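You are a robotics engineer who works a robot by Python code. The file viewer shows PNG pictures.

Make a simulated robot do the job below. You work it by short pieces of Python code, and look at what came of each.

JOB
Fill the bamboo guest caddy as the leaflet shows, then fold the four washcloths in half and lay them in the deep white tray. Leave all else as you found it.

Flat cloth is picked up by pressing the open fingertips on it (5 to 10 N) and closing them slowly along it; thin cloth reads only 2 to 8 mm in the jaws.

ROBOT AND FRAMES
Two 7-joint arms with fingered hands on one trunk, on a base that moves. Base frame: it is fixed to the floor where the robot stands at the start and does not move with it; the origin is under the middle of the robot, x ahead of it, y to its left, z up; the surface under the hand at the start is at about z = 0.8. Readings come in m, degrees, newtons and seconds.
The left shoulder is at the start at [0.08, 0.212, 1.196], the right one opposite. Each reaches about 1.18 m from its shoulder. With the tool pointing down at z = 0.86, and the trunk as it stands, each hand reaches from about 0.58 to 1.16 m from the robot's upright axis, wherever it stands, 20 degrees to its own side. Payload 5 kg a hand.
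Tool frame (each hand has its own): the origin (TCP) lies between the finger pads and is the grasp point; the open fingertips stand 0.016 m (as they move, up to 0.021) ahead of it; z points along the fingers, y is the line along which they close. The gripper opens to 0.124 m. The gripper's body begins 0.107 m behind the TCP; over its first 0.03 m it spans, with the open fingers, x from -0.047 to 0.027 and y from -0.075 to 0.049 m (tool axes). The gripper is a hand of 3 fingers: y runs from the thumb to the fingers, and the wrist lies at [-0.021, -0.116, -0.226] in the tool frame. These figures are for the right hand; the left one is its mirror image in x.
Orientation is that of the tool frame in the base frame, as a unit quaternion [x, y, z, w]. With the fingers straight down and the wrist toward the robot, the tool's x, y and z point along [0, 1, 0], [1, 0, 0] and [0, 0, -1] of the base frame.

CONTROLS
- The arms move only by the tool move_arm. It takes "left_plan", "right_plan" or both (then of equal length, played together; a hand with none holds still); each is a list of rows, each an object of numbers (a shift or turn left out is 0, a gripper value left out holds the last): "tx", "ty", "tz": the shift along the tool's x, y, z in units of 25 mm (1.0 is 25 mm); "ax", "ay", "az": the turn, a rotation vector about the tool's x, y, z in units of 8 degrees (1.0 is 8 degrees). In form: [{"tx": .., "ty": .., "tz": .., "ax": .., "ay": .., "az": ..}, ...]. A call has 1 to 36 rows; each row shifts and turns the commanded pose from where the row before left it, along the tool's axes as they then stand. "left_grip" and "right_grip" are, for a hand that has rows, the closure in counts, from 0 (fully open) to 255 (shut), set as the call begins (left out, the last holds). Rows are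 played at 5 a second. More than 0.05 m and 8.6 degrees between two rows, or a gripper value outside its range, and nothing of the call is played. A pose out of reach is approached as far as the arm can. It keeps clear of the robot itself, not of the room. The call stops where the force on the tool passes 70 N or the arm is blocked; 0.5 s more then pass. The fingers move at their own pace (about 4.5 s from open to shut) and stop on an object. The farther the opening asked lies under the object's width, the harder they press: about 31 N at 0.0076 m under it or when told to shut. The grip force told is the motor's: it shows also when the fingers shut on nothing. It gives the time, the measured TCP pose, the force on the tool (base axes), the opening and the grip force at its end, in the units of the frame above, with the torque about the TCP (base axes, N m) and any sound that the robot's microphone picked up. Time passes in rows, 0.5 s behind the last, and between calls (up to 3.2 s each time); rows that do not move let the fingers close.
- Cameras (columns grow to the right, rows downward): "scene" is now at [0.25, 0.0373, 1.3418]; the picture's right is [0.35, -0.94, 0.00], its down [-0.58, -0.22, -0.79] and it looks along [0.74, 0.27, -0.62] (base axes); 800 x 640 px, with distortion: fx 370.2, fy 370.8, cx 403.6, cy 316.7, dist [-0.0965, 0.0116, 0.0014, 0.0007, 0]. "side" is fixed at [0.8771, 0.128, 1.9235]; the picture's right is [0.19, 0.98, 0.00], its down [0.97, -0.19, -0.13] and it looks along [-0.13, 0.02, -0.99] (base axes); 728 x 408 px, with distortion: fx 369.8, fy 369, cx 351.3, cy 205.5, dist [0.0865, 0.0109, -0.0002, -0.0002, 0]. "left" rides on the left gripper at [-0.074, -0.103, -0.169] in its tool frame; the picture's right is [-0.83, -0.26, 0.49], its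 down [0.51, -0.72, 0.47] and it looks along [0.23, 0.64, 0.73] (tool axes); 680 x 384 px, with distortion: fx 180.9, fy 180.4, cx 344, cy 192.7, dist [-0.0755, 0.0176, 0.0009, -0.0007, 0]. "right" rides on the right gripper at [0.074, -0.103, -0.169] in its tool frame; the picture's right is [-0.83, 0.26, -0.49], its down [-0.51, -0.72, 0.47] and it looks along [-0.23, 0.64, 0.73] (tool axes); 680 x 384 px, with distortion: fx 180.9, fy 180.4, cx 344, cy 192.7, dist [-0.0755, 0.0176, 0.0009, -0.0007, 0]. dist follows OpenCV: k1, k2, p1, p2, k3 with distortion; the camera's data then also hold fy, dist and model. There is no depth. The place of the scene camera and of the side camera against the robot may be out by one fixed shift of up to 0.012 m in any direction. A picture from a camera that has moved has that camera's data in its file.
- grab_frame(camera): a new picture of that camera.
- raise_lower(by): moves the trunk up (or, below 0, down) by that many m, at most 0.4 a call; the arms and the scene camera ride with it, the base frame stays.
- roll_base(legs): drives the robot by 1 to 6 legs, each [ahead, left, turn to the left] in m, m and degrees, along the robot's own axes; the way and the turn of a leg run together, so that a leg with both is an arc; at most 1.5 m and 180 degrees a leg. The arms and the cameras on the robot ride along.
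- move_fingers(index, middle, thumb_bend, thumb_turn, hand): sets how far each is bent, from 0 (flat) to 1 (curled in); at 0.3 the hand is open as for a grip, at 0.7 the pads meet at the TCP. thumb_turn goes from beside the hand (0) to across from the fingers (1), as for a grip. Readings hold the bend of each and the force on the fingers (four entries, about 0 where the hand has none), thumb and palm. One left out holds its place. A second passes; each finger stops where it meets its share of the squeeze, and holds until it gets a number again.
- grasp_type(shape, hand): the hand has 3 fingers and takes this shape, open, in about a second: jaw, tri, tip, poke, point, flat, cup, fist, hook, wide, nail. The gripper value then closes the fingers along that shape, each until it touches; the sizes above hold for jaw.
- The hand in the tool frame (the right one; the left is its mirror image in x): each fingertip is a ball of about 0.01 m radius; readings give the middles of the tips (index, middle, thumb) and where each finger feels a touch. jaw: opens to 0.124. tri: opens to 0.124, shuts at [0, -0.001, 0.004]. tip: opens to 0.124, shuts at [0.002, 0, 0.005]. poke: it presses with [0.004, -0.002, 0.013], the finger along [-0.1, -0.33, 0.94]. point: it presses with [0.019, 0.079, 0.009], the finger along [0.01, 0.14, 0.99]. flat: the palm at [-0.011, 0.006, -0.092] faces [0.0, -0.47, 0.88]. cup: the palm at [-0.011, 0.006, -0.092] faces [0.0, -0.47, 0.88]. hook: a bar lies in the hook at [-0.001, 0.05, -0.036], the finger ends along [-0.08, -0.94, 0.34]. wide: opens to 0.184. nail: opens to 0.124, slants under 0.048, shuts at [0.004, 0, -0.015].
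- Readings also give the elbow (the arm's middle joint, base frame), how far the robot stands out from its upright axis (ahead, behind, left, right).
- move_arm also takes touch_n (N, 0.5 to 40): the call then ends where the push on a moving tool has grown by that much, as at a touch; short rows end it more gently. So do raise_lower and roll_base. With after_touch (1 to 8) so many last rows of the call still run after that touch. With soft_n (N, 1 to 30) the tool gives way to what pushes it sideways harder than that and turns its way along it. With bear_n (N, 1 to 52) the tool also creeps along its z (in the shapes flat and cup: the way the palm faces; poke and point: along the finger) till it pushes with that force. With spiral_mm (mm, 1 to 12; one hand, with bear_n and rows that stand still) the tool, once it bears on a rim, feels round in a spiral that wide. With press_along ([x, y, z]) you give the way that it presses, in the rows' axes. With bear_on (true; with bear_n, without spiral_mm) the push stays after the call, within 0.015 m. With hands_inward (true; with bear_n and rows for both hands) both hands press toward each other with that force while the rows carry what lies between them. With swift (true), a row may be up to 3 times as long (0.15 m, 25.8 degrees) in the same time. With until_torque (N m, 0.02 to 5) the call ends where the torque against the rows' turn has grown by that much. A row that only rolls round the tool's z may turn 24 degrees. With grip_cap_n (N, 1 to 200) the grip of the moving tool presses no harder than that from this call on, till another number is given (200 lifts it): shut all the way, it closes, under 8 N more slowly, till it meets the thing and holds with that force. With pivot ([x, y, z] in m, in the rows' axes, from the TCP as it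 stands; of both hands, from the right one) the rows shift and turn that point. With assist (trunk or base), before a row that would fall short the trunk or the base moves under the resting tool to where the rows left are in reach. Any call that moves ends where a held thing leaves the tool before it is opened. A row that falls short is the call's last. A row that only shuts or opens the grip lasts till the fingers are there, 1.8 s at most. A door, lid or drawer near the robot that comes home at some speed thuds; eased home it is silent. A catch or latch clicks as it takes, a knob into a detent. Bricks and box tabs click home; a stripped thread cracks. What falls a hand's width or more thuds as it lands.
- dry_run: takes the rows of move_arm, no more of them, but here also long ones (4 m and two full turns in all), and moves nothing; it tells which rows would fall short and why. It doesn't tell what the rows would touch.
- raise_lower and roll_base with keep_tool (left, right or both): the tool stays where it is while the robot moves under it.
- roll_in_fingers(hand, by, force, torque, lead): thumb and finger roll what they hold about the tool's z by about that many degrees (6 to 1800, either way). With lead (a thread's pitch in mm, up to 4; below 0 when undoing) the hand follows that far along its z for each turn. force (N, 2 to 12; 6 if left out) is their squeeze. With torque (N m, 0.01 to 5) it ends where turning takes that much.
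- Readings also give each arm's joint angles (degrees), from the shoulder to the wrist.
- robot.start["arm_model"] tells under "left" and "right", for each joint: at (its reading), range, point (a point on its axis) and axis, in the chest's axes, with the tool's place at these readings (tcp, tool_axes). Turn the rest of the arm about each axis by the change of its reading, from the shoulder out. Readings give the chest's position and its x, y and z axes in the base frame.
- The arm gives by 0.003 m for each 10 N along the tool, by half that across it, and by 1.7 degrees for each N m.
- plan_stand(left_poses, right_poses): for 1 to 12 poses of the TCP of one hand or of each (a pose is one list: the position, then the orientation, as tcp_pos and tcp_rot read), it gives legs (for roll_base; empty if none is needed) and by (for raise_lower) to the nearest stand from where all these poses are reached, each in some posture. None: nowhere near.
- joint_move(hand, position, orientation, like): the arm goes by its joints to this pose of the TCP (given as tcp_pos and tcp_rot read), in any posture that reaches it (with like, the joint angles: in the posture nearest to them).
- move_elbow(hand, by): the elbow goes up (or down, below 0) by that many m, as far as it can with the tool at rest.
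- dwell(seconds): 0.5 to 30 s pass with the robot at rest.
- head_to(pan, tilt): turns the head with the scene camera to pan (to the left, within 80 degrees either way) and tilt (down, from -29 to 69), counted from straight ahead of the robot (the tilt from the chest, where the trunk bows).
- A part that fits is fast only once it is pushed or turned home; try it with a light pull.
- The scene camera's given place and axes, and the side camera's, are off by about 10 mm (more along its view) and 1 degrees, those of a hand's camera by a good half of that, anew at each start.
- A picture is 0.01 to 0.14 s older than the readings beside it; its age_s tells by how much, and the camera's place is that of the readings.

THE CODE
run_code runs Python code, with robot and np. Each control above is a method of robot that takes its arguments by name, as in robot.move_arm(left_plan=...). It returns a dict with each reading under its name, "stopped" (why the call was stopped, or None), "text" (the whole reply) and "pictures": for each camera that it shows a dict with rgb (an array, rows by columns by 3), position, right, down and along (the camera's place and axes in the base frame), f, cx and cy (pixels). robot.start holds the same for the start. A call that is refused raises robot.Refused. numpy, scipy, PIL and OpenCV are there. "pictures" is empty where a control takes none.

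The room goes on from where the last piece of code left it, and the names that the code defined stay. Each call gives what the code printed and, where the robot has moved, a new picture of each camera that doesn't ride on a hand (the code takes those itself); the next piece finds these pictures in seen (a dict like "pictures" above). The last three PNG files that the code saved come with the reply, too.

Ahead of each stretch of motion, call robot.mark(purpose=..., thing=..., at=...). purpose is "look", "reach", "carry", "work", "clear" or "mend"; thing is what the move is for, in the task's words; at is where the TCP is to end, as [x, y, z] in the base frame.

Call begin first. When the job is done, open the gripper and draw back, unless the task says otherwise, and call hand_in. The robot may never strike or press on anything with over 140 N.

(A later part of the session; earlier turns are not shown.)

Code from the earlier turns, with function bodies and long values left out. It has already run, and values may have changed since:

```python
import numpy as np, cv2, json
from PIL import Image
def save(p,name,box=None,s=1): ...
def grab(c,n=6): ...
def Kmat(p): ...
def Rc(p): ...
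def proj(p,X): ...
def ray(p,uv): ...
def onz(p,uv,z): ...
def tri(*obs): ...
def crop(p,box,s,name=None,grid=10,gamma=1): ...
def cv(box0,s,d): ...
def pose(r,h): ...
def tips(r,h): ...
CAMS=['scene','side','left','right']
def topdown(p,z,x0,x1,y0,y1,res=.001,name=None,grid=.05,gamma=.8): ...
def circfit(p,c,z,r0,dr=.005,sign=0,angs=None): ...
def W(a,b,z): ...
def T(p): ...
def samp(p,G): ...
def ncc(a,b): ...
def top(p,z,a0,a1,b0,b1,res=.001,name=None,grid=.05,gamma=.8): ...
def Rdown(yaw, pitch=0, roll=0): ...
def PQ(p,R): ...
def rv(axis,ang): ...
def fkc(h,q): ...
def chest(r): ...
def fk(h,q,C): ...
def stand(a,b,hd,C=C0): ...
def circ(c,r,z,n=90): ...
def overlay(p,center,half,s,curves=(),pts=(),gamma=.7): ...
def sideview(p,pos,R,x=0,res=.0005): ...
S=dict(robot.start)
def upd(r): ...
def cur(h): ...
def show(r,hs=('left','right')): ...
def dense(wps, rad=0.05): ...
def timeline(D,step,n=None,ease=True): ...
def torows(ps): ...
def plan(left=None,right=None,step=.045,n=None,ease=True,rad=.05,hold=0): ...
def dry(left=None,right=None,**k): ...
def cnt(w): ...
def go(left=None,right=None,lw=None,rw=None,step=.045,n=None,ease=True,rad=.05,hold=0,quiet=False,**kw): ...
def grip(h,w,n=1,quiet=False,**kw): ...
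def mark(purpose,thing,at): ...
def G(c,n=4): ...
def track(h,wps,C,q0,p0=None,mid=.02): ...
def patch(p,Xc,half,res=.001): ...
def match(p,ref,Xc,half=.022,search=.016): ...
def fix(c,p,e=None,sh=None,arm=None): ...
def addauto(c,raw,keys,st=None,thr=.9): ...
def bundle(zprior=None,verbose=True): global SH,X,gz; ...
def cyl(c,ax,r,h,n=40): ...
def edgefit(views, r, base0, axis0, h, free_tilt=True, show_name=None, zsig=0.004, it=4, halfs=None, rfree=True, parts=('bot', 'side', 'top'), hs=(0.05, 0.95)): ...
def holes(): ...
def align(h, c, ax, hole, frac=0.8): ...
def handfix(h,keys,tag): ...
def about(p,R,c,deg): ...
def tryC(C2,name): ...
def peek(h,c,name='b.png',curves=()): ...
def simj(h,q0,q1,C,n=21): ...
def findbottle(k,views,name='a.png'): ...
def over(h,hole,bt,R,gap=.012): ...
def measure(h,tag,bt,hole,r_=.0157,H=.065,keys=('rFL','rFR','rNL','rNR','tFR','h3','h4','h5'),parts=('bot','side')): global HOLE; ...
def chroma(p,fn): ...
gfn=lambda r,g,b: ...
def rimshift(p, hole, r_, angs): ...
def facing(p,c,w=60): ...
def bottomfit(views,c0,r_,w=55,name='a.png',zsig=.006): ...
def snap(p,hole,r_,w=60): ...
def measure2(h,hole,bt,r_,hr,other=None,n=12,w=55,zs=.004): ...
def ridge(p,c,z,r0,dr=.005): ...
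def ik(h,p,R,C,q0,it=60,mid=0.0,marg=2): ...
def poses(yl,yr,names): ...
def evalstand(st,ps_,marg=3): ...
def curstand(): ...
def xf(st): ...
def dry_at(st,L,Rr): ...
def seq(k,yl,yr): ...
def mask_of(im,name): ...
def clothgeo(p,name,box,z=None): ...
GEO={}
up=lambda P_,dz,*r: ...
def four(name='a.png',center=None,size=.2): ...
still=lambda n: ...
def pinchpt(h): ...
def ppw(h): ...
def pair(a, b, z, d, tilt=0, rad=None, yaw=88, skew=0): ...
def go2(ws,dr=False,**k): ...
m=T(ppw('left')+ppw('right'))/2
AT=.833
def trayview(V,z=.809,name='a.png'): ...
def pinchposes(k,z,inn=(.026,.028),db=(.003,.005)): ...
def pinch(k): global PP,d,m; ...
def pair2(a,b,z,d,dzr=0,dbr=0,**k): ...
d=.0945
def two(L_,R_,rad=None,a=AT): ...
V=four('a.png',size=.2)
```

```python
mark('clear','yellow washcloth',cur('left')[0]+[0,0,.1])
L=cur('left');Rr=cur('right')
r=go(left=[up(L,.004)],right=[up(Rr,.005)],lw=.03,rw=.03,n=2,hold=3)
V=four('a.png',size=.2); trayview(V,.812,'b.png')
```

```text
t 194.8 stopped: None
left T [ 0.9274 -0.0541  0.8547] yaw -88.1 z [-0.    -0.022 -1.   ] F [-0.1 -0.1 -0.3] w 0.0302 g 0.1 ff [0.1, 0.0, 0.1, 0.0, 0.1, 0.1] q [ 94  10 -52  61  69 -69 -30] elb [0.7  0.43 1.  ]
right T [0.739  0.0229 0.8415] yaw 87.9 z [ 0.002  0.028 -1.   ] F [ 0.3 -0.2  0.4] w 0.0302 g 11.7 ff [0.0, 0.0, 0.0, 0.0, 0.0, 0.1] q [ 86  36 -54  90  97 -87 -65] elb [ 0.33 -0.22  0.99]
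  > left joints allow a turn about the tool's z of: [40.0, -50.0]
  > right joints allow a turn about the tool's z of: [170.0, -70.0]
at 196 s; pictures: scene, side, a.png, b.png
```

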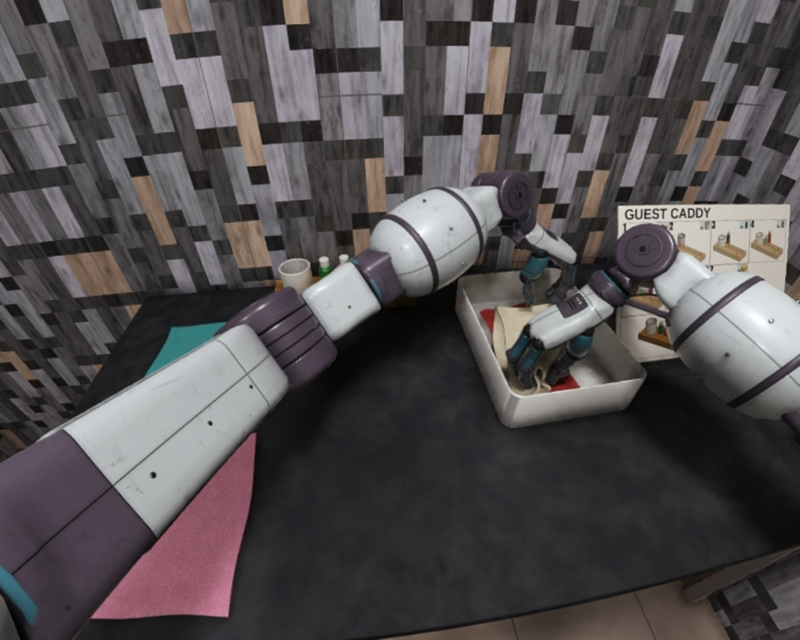

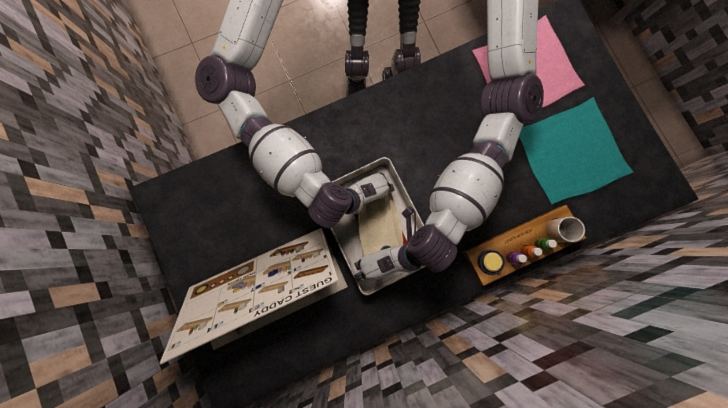

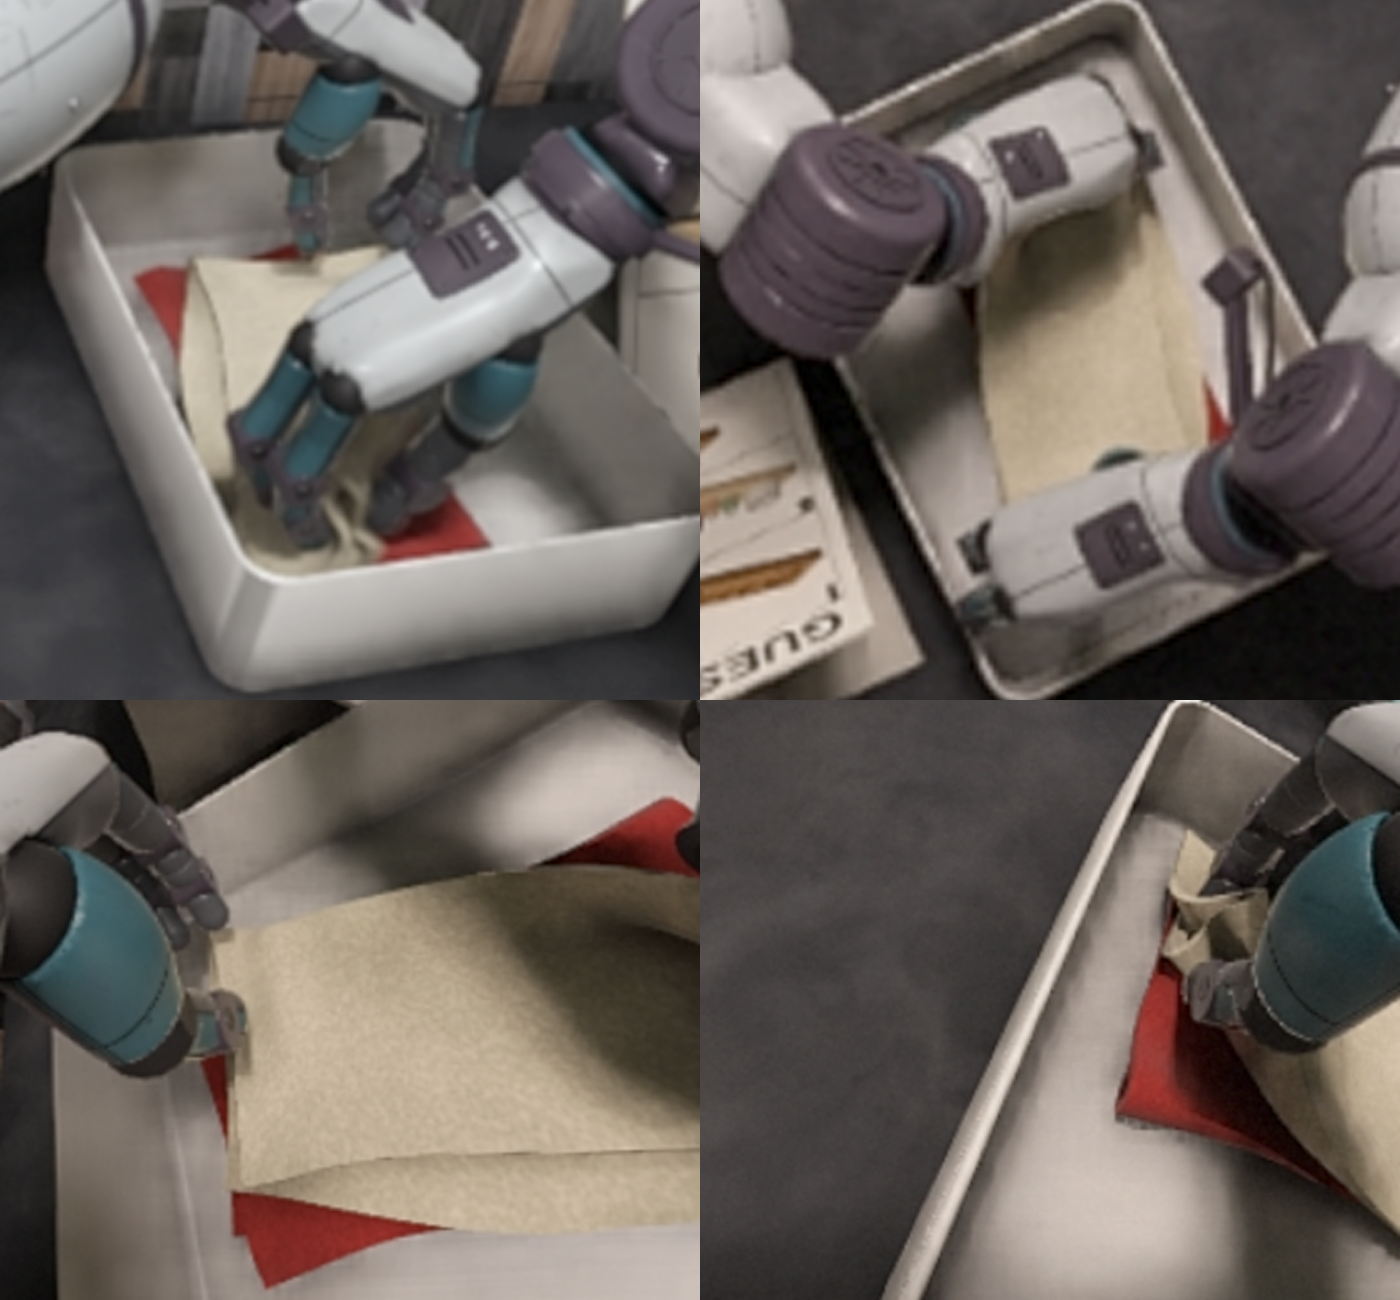

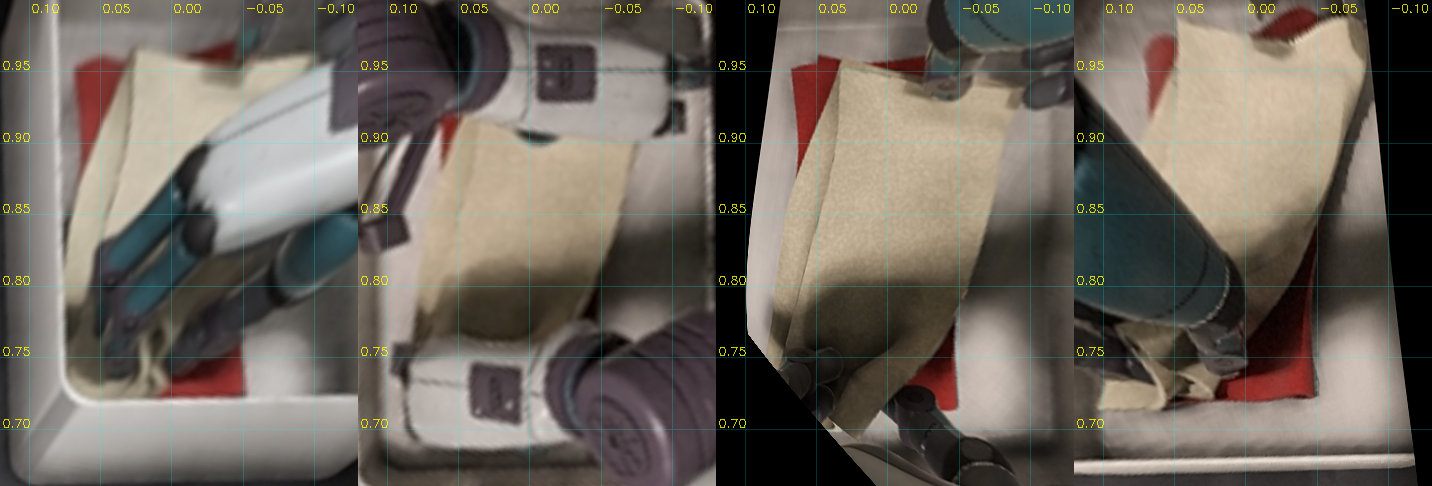

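```python
L=cur('left');Rr=cur('right'); t=T(Rr[0]); tl=T(L[0])
mark('work','yellow washcloth',W(t[0],-.05,.85))
r=go(left=[(W(tl[0],tl[1]+.005,.89),L[1])],right=[(W(t[0],.012,.849),Rr[1],.008),(W(t[0],-.05,.85),Rr[1])],step=.011)
V=four('a.png',size=.2); trayview(V,.812,'b.png')
```

```text
t 198.2 stopped: None
left T [ 0.9279 -0.0497  0.8902] yaw -88.0 z [-0.    -0.022 -1.   ] F [-0.1 -0.1 -0.2] w 0.0302 g 0.1 ff [0.1, 0.1, 0.0, 0.0, 0.0, 0.1] q [ 95  11 -51  62  69 -71 -29] elb [0.71 0.43 1.02]
right T [ 0.739  -0.0499  0.85  ] yaw 87.9 z [ 0.002  0.028 -1.   ] F [ 0.3 -0.3  0.3] w 0.0291 g 0.0 ff [0.1, 0.0, 0.0, 0.1, 0.1, 0.0] q [ 87  38 -53  84 100 -90 -72] elb [ 0.32 -0.23  1.  ]
  > left joints allow a turn about the tool's z of: [50.0, -160.0]
  > right joints allow a turn about the tool's z of: [210.0, -110.0]
at 198 s; pictures: scene, side, a.png, b.png
```

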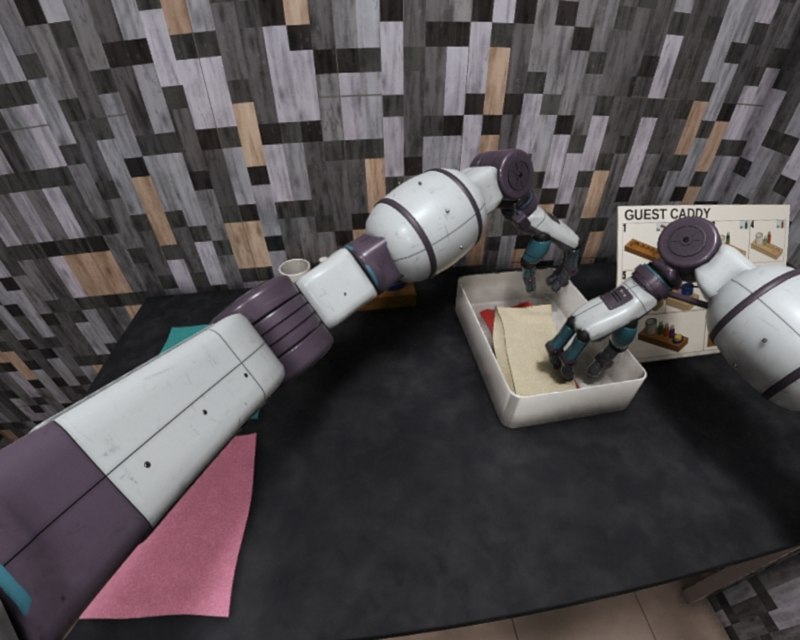

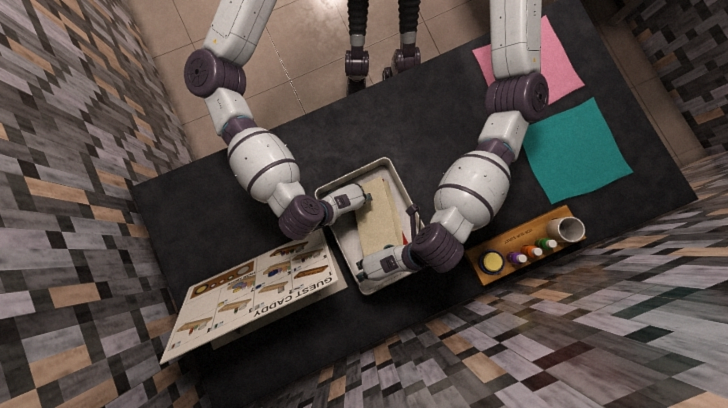

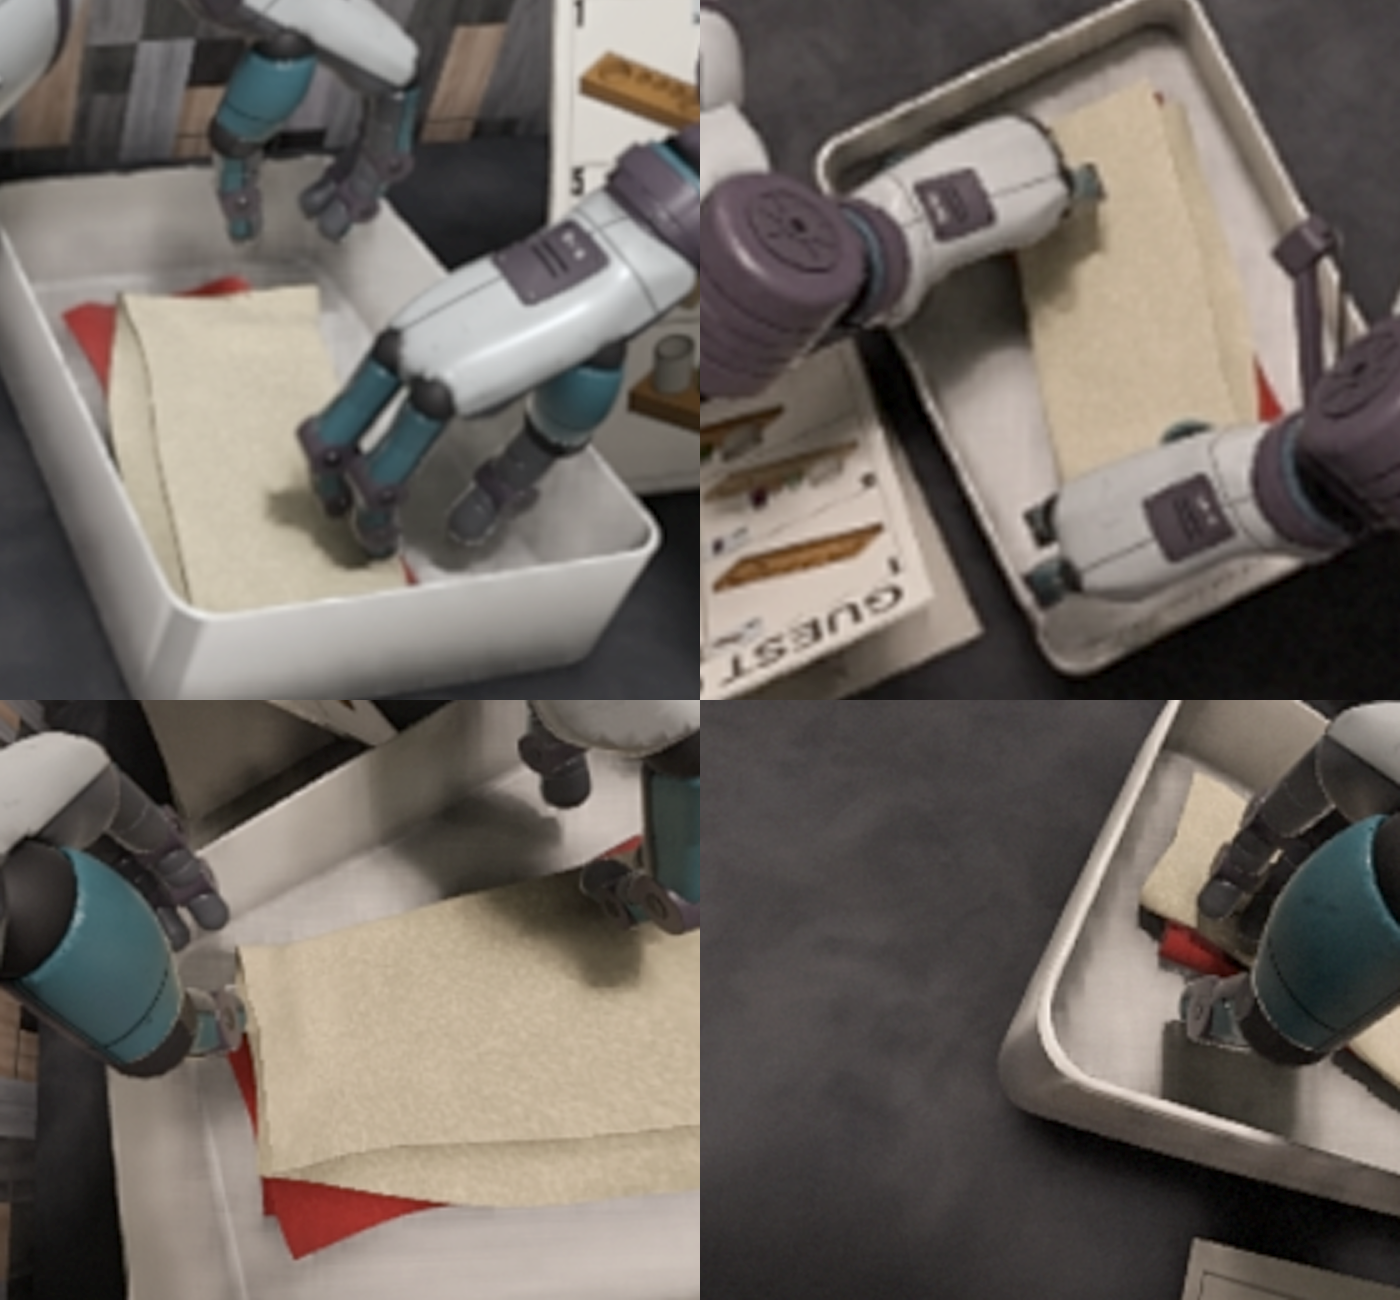

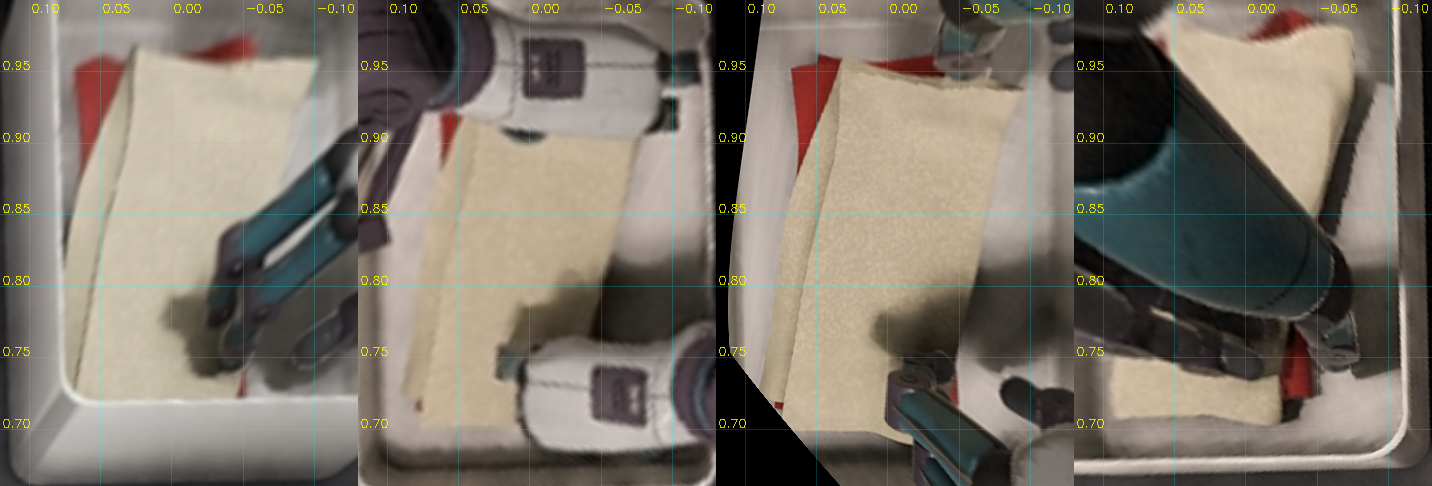

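```python
Image.fromarray(np.hstack([top(V[c],.803,.42,1.12,.42,.84,.0008,grid=.05,gamma=.7) for c in ('side','scene')])).save('a.png')
print(GEO['teal'],GEO['pink'])
L,Rr=pinchposes('teal',.8175)
cl,cr=cur('left'),cur('right')
wl=[up(cl,.09,.05),(W(.95,.3,1.0),L[1],.1),up(L,.06,.04),up(L,.008)]
wr=[up(cr,.13,.05),(W(.755,.3,1.0),Rr[1],.1),up(Rr,.06,.04),up(Rr,.008)]
print(T(L[0]),T(Rr[0]))
print(dry(left=wl,right=wr))
```

```text
{'near': (np.float64(0.751), np.float64(0.6351976269929552)), 'far': (np.float64(1.006), np.float64(0.6232517866959868))} {'near': (np.float64(0.46299999999999997), np.float64(0.6327675030542242)), 'far': (np.float64(0.715), np.float64(0.6308852043212777))}
[0.978  0.6283 0.8145] [0.778  0.6397 0.8225]
dry 22 rows: every row is in reach
left fingertips at the last pose, as now bent (base frame): [[0.788, 0.824, 0.817], [0.811, 0.829, 0.817], [0.785, 0.875, 0.816]]
right fingertips at the last pose, as now bent (base frame): [[0.582, 0.835, 0.826], [0.606, 0.84, 0.826], [0.598, 0.787, 0.826]]
{'stopped': None, 'text': 'every row is in reach\nleft fingertips at the last pose, as now bent (base frame): [[0.788, 0.824, 0.817], [0.811, 0.829, 0.817], [0.785, 0.875, 0.816]]\nright fingertips at the last pose, as now bent (base frame): [[0.582, 0.835, 0.826], [0.606, 0.84, 0.826], [0.598, 0.787, 0.826]]', 'every row is in reach': '', 'left fingertips at the last pose, as now bent (base frame)': [[0.788, 0.824, 0.817], [0.811, 0.829, 0.817], [0.785, 0.875, 0.816]], 'right fingertips at the last pose, as now bent (base frame)': [[0.582, 0.835, 0.826], [0.606, 0.84, 0.826], [0.598, 0.787, 0.826]], 'pictures': {}}
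at 198 s; pictures: scene, side, a.png
```

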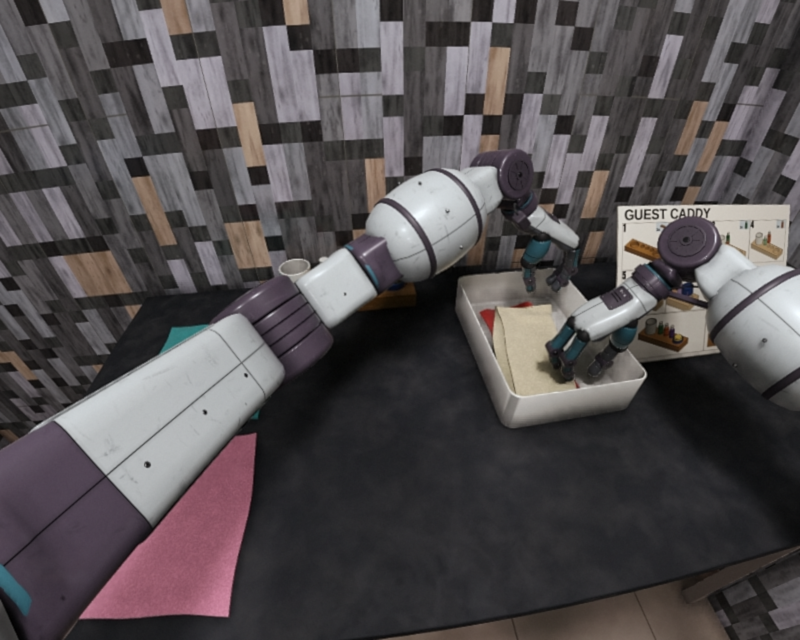

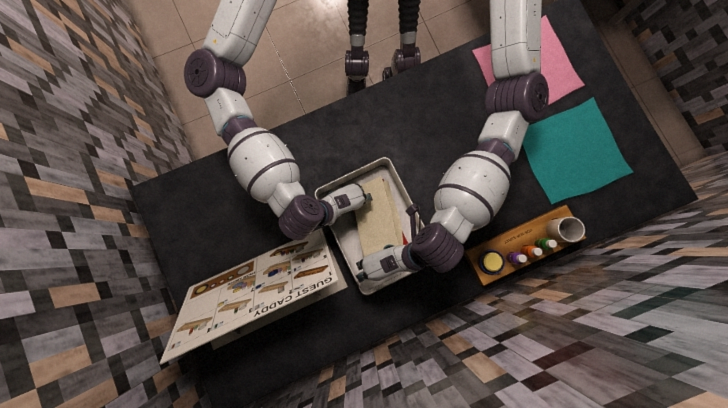

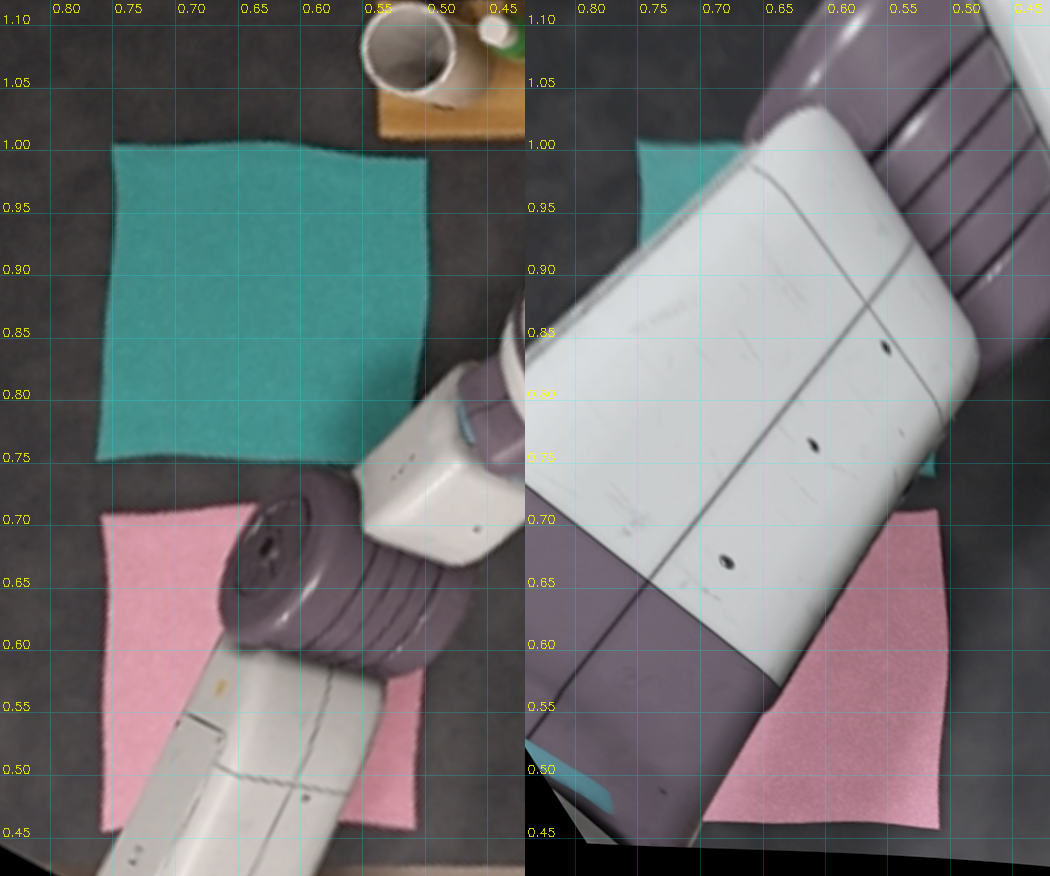

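```python
mark('reach','teal washcloth',L[0])
r=go(left=wl,right=wr,lw=.05,rw=.05)
V=four('a.png',size=.2)
Image.fromarray(np.hstack([top(V[c],.803,.72,1.04,.48,.78,.0008,grid=.05,gamma=.7) for c in V])).save('b.png')
print(tips(S,'left'),tips(S,'right'))
```

```text
t 203.2 stopped: None
left T [0.9755 0.6287 0.8202] yaw -92.5 z [-0.004 -0.026 -1.   ] F [ 0.  -0.2  0. ] w 0.0487 g 0.1 ff [0.0, 0.0, 0.1, 0.1, 0.0, 0.0] q [ 64  63 -26  75 103 -82 -73] elb [0.58 0.87 1.02]
right T [0.776  0.6409 0.8303] yaw 85.7 z [-0.001  0.031 -1.   ] F [ 0.5 -0.2  0.1] w 0.049 g 0.1 ff [0.0, 0.0, 0.1, 0.1, 0.0, 0.0] q [103 -15 -89  73  88 -54 -26] elb [0.57 0.13 1.06]
  > left joints allow a turn about the tool's z of: [110.0, -130.0]
  > right joints allow a turn about the tool's z of: [90.0, -30.0]
[[0.788  0.8155 0.816 ]
 [0.8126 0.8195 0.8169]
 [0.7822 0.8858 0.8151]] [[0.5791 0.8448 0.8262]
 [0.6039 0.8492 0.8259]
 [0.5997 0.7763 0.825 ]]
at 203 s; pictures: scene, side, a.png, b.png
```

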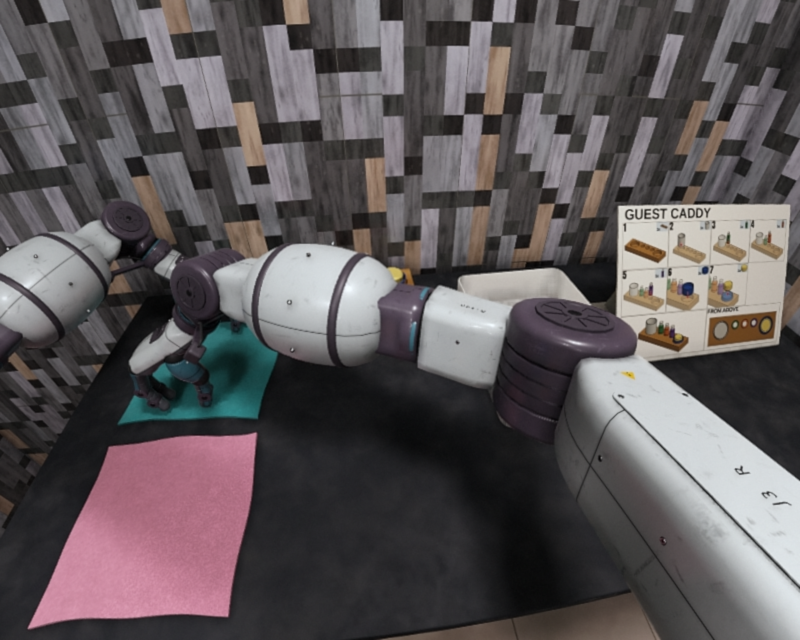

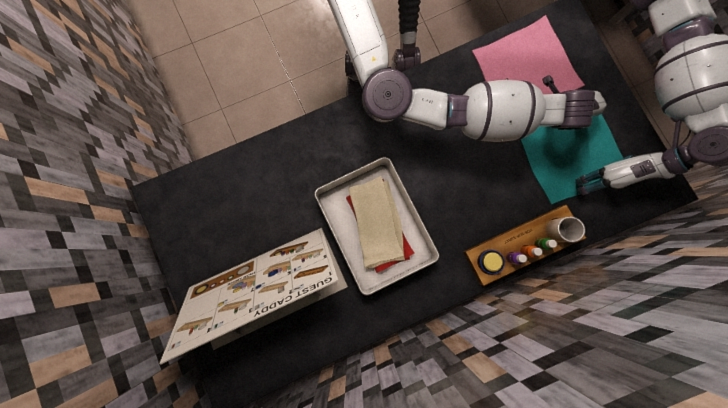

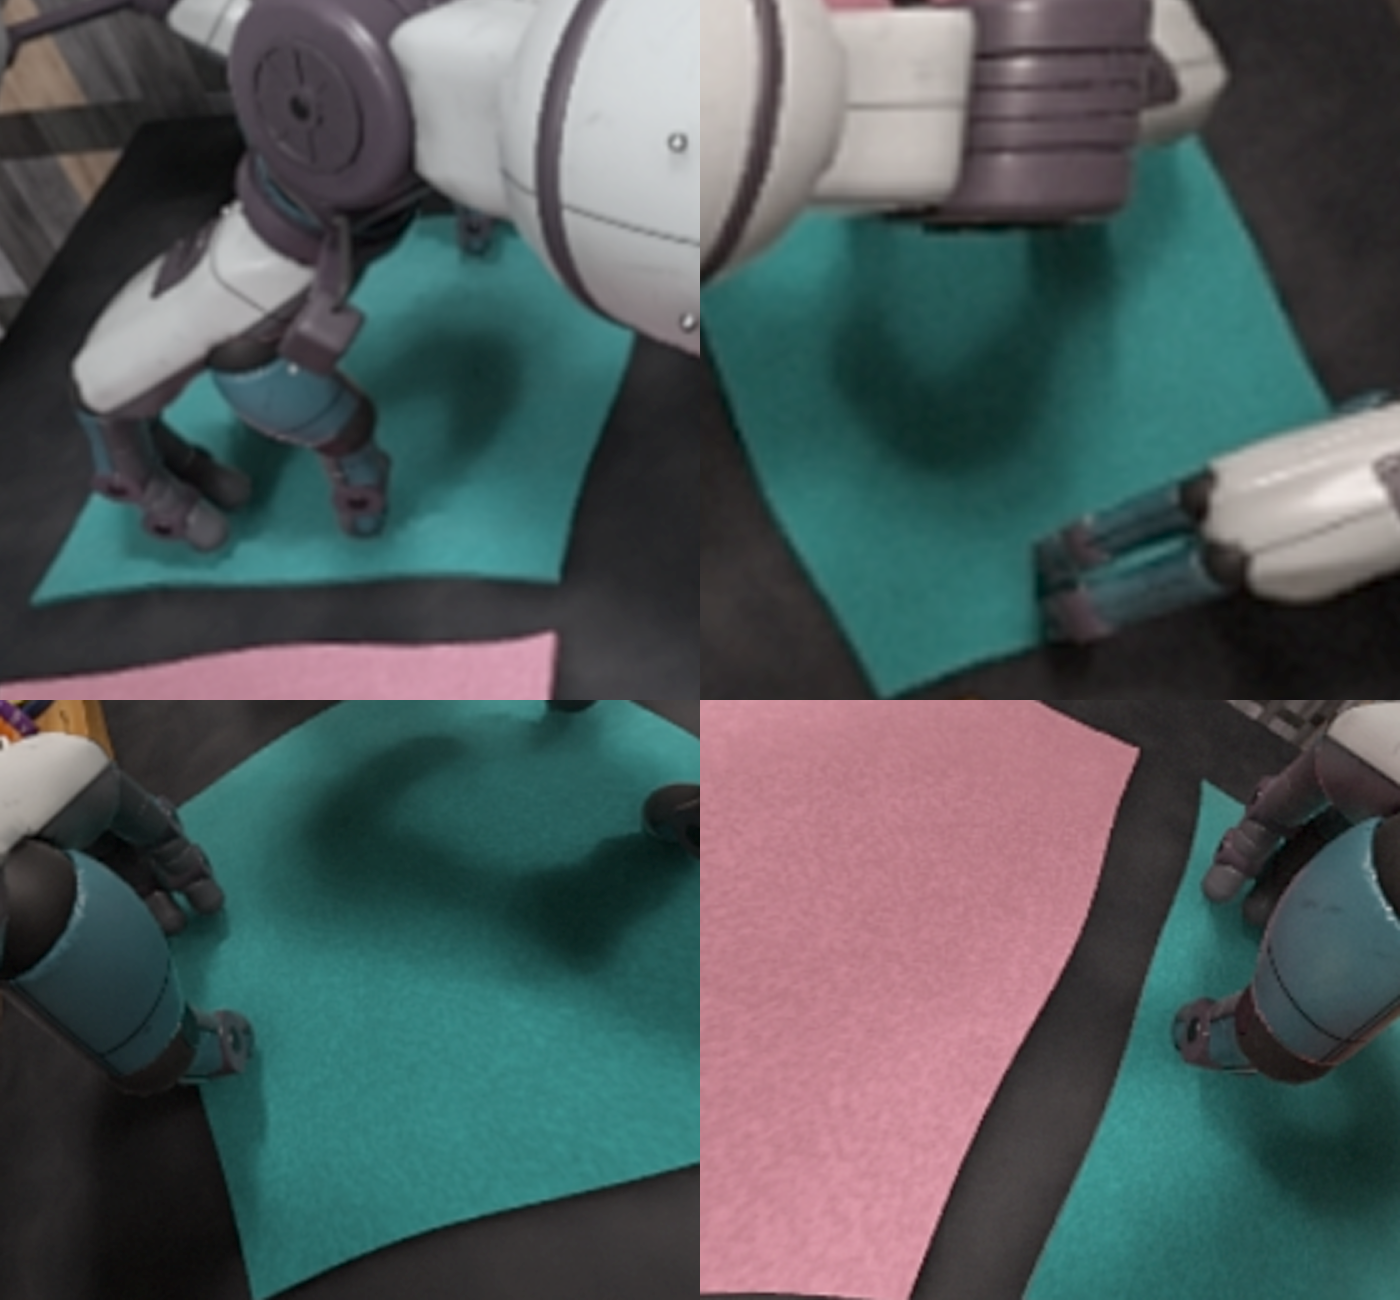

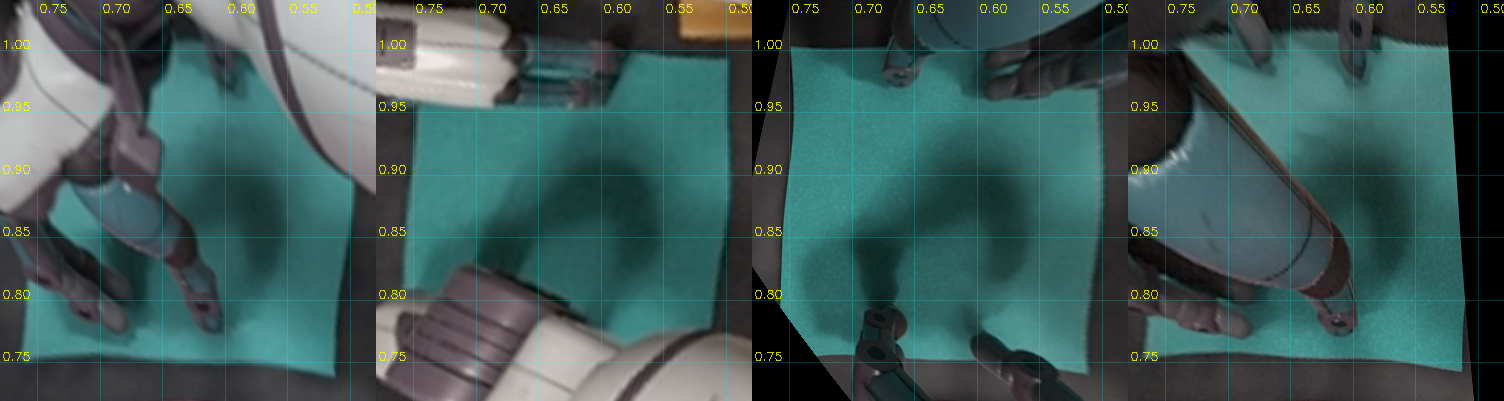

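```python
Vt=G('side',8); Image.fromarray(top(Vt,.812,.66,1.0,-.13,.12,.0005,grid=.05,gamma=.8)).save('b.png')
pinch('teal')
V=four('a.png',size=.2)
```

```text
t 204.6 stopped: None
left T [0.9754 0.6286 0.8145] yaw -92.4 z [-0.001 -0.02  -1.   ] F [1.  0.6 6.4] w 0.0501 g 0.1 ff [0.0, 0.0, 0.0, 0.0, 0.1, 0.0] q [ 64  63 -26  75 102 -82 -73] elb [0.58 0.87 1.02]
right T [0.7756 0.6407 0.8218] yaw 85.8 z [ 0.     0.026 -1.   ] F [ 1.8 -0.6  7.4] w 0.0498 g 0.1 ff [0.1, 0.1, 0.1, 0.1, 0.0, 0.0] q [102 -15 -90  72  88 -54 -26] elb [0.57 0.13 1.06]
  > left joints allow a turn about the tool's z of: [110.0, -140.0]
  > right joints allow a turn about the tool's z of: [90.0, -30.0]
t 209.1 stopped: None
left T [0.9749 0.6297 0.8135] yaw -92.4 z [-0.003 -0.02  -1.   ] F [-2.2  4.4  6.6] w 0.0003 g 24.8 ff [0.1, 0.1, 0.1, 0.0, 0.0, 0.0] q [ 64  63 -26  75 102 -82 -73] elb [0.58 0.87 1.02]
right T [0.7754 0.6392 0.8206] yaw 85.2 z [ 0.001  0.02  -1.   ] F [ 1.8 -4.1  7.6] w 0.0003 g 24.8 ff [0.0, 0.0, 0.0, 0.0, 0.1, 0.0] q [102 -15 -90  73  87 -54 -25] elb [0.57 0.13 1.06]
  > left joints allow a turn about the tool's z of: [110.0, -130.0]
  > right joints allow a turn about the tool's z of: [90.0, -30.0]
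{'left': array([ 0.    , -0.0121,  0.004 ]), 'right': array([ 0.   , -0.012,  0.004])} [0.8744 0.6338 0.8118] 0.10132425911260552
at 209 s; pictures: scene, side, b.png, a.png
```

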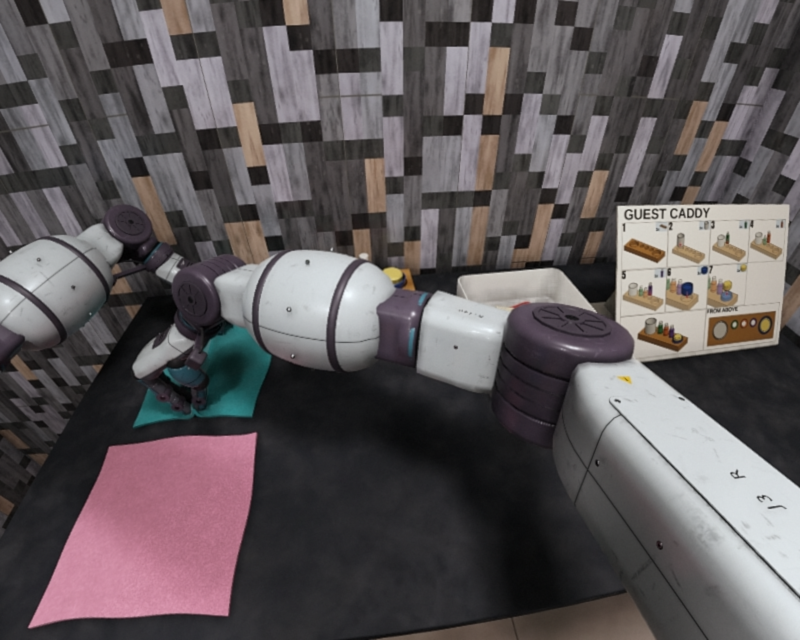

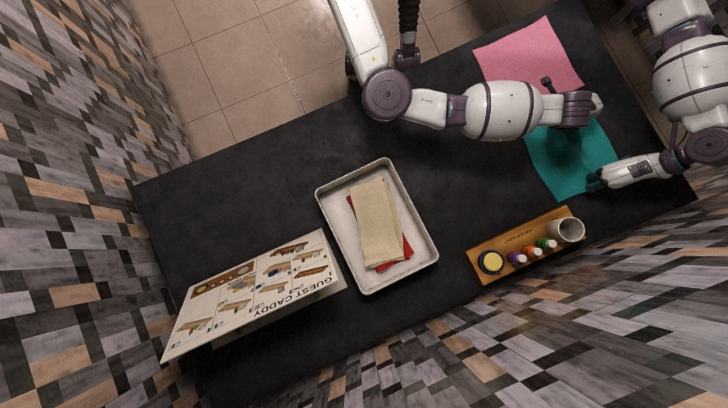

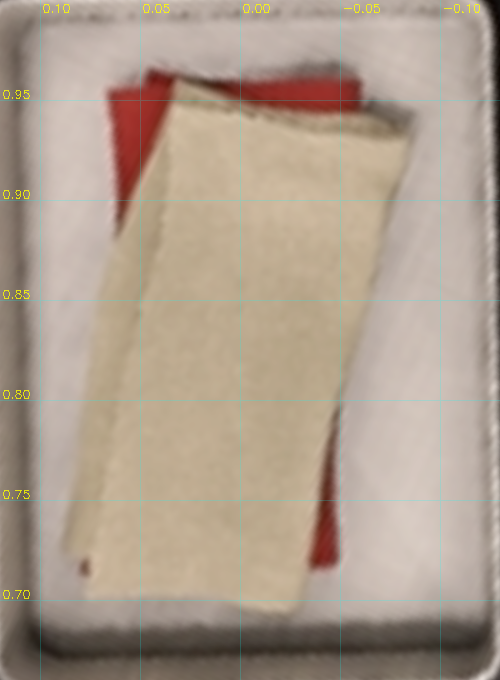

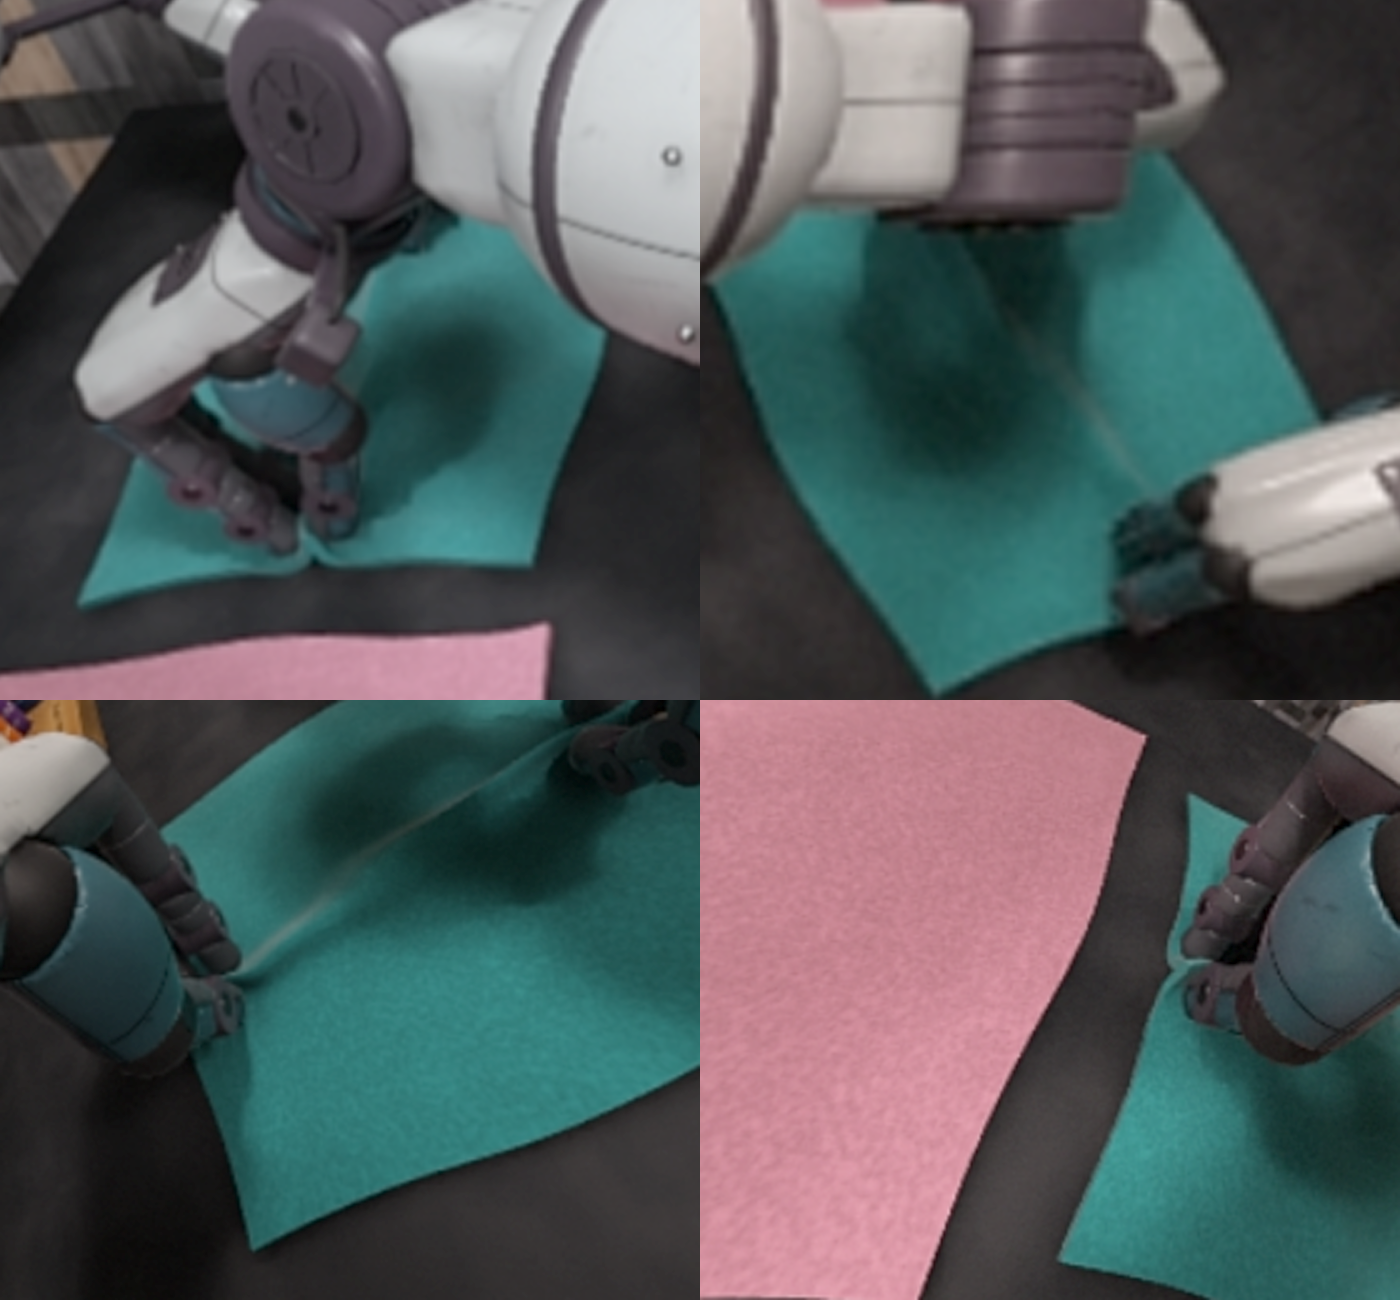

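```python
Image.fromarray(np.hstack([top(V[c],.803,.72,1.04,.48,.78,.0008,grid=.02,gamma=.7) for c in V])).save('b.png')
print(T(ppw('left')),T(ppw('right')))
```

```text
[0.9754 0.6417 0.8123] [0.7734 0.6258 0.8114]
at 209 s; pictures: b.png
```

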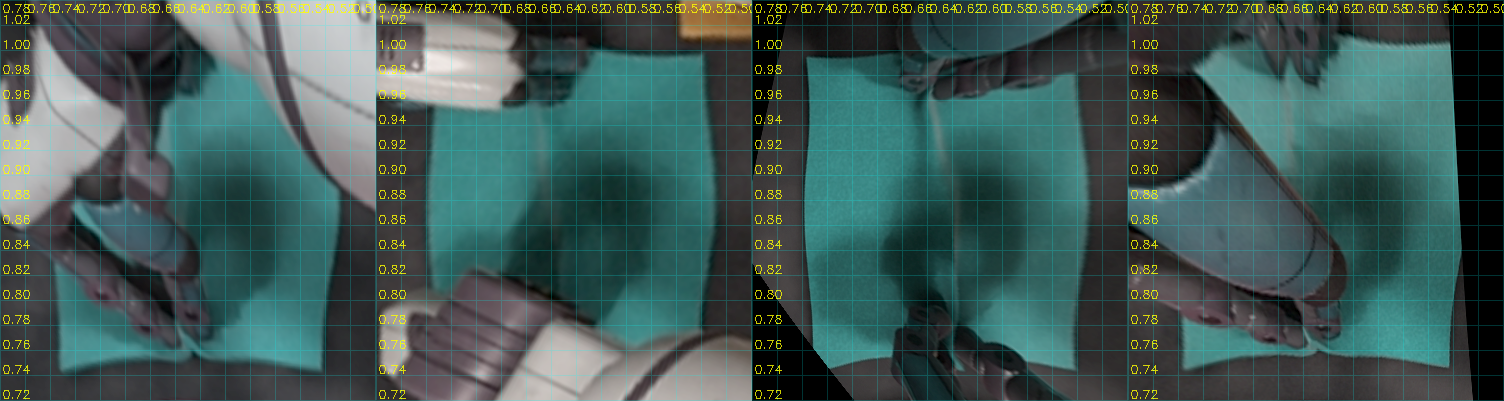

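```python
d-=.001
ws=[pair(m[0]-.003,m[1],.86,d,rad=.02,skew=3),pair(m[0]-.02,m[1]-.015,.965,d,skew=1)]
mark('carry','teal washcloth',pair(AT,-.04,.835,d)['left'][0])
r=go2(ws,step=.018)
V=four('a.png',size=.2)
```

```text
t 211.8 stopped: None
left T [0.9561 0.6086 0.9619] yaw -86.9 z [ 0.001 -0.032 -0.999] F [-0.3  0.1  0. ] w 0.0 g 25.5 ff [0.0, 0.0, 0.0, 0.1, 0.0, 0.0] q [ 69  69 -22  86 104 -85 -56] elb [0.58 0.9  1.07]
right T [0.7564 0.6305 0.9713] yaw 89.1 z [ 0.003  0.034 -0.999] F [ 0.3 -0.2 -0.5] w 0.0 g 25.0 ff [0.0, 0.1, 0.1, 0.0, 0.0, 0.0] q [117 -13 -87  80 101 -56 -23] elb [0.59 0.11 1.17]
  > left joints allow a turn about the tool's z of: [120.0, -110.0]
  > right joints allow a turn about the tool's z of: [100.0, -40.0]
at 214 s; pictures: scene, side, a.png
```

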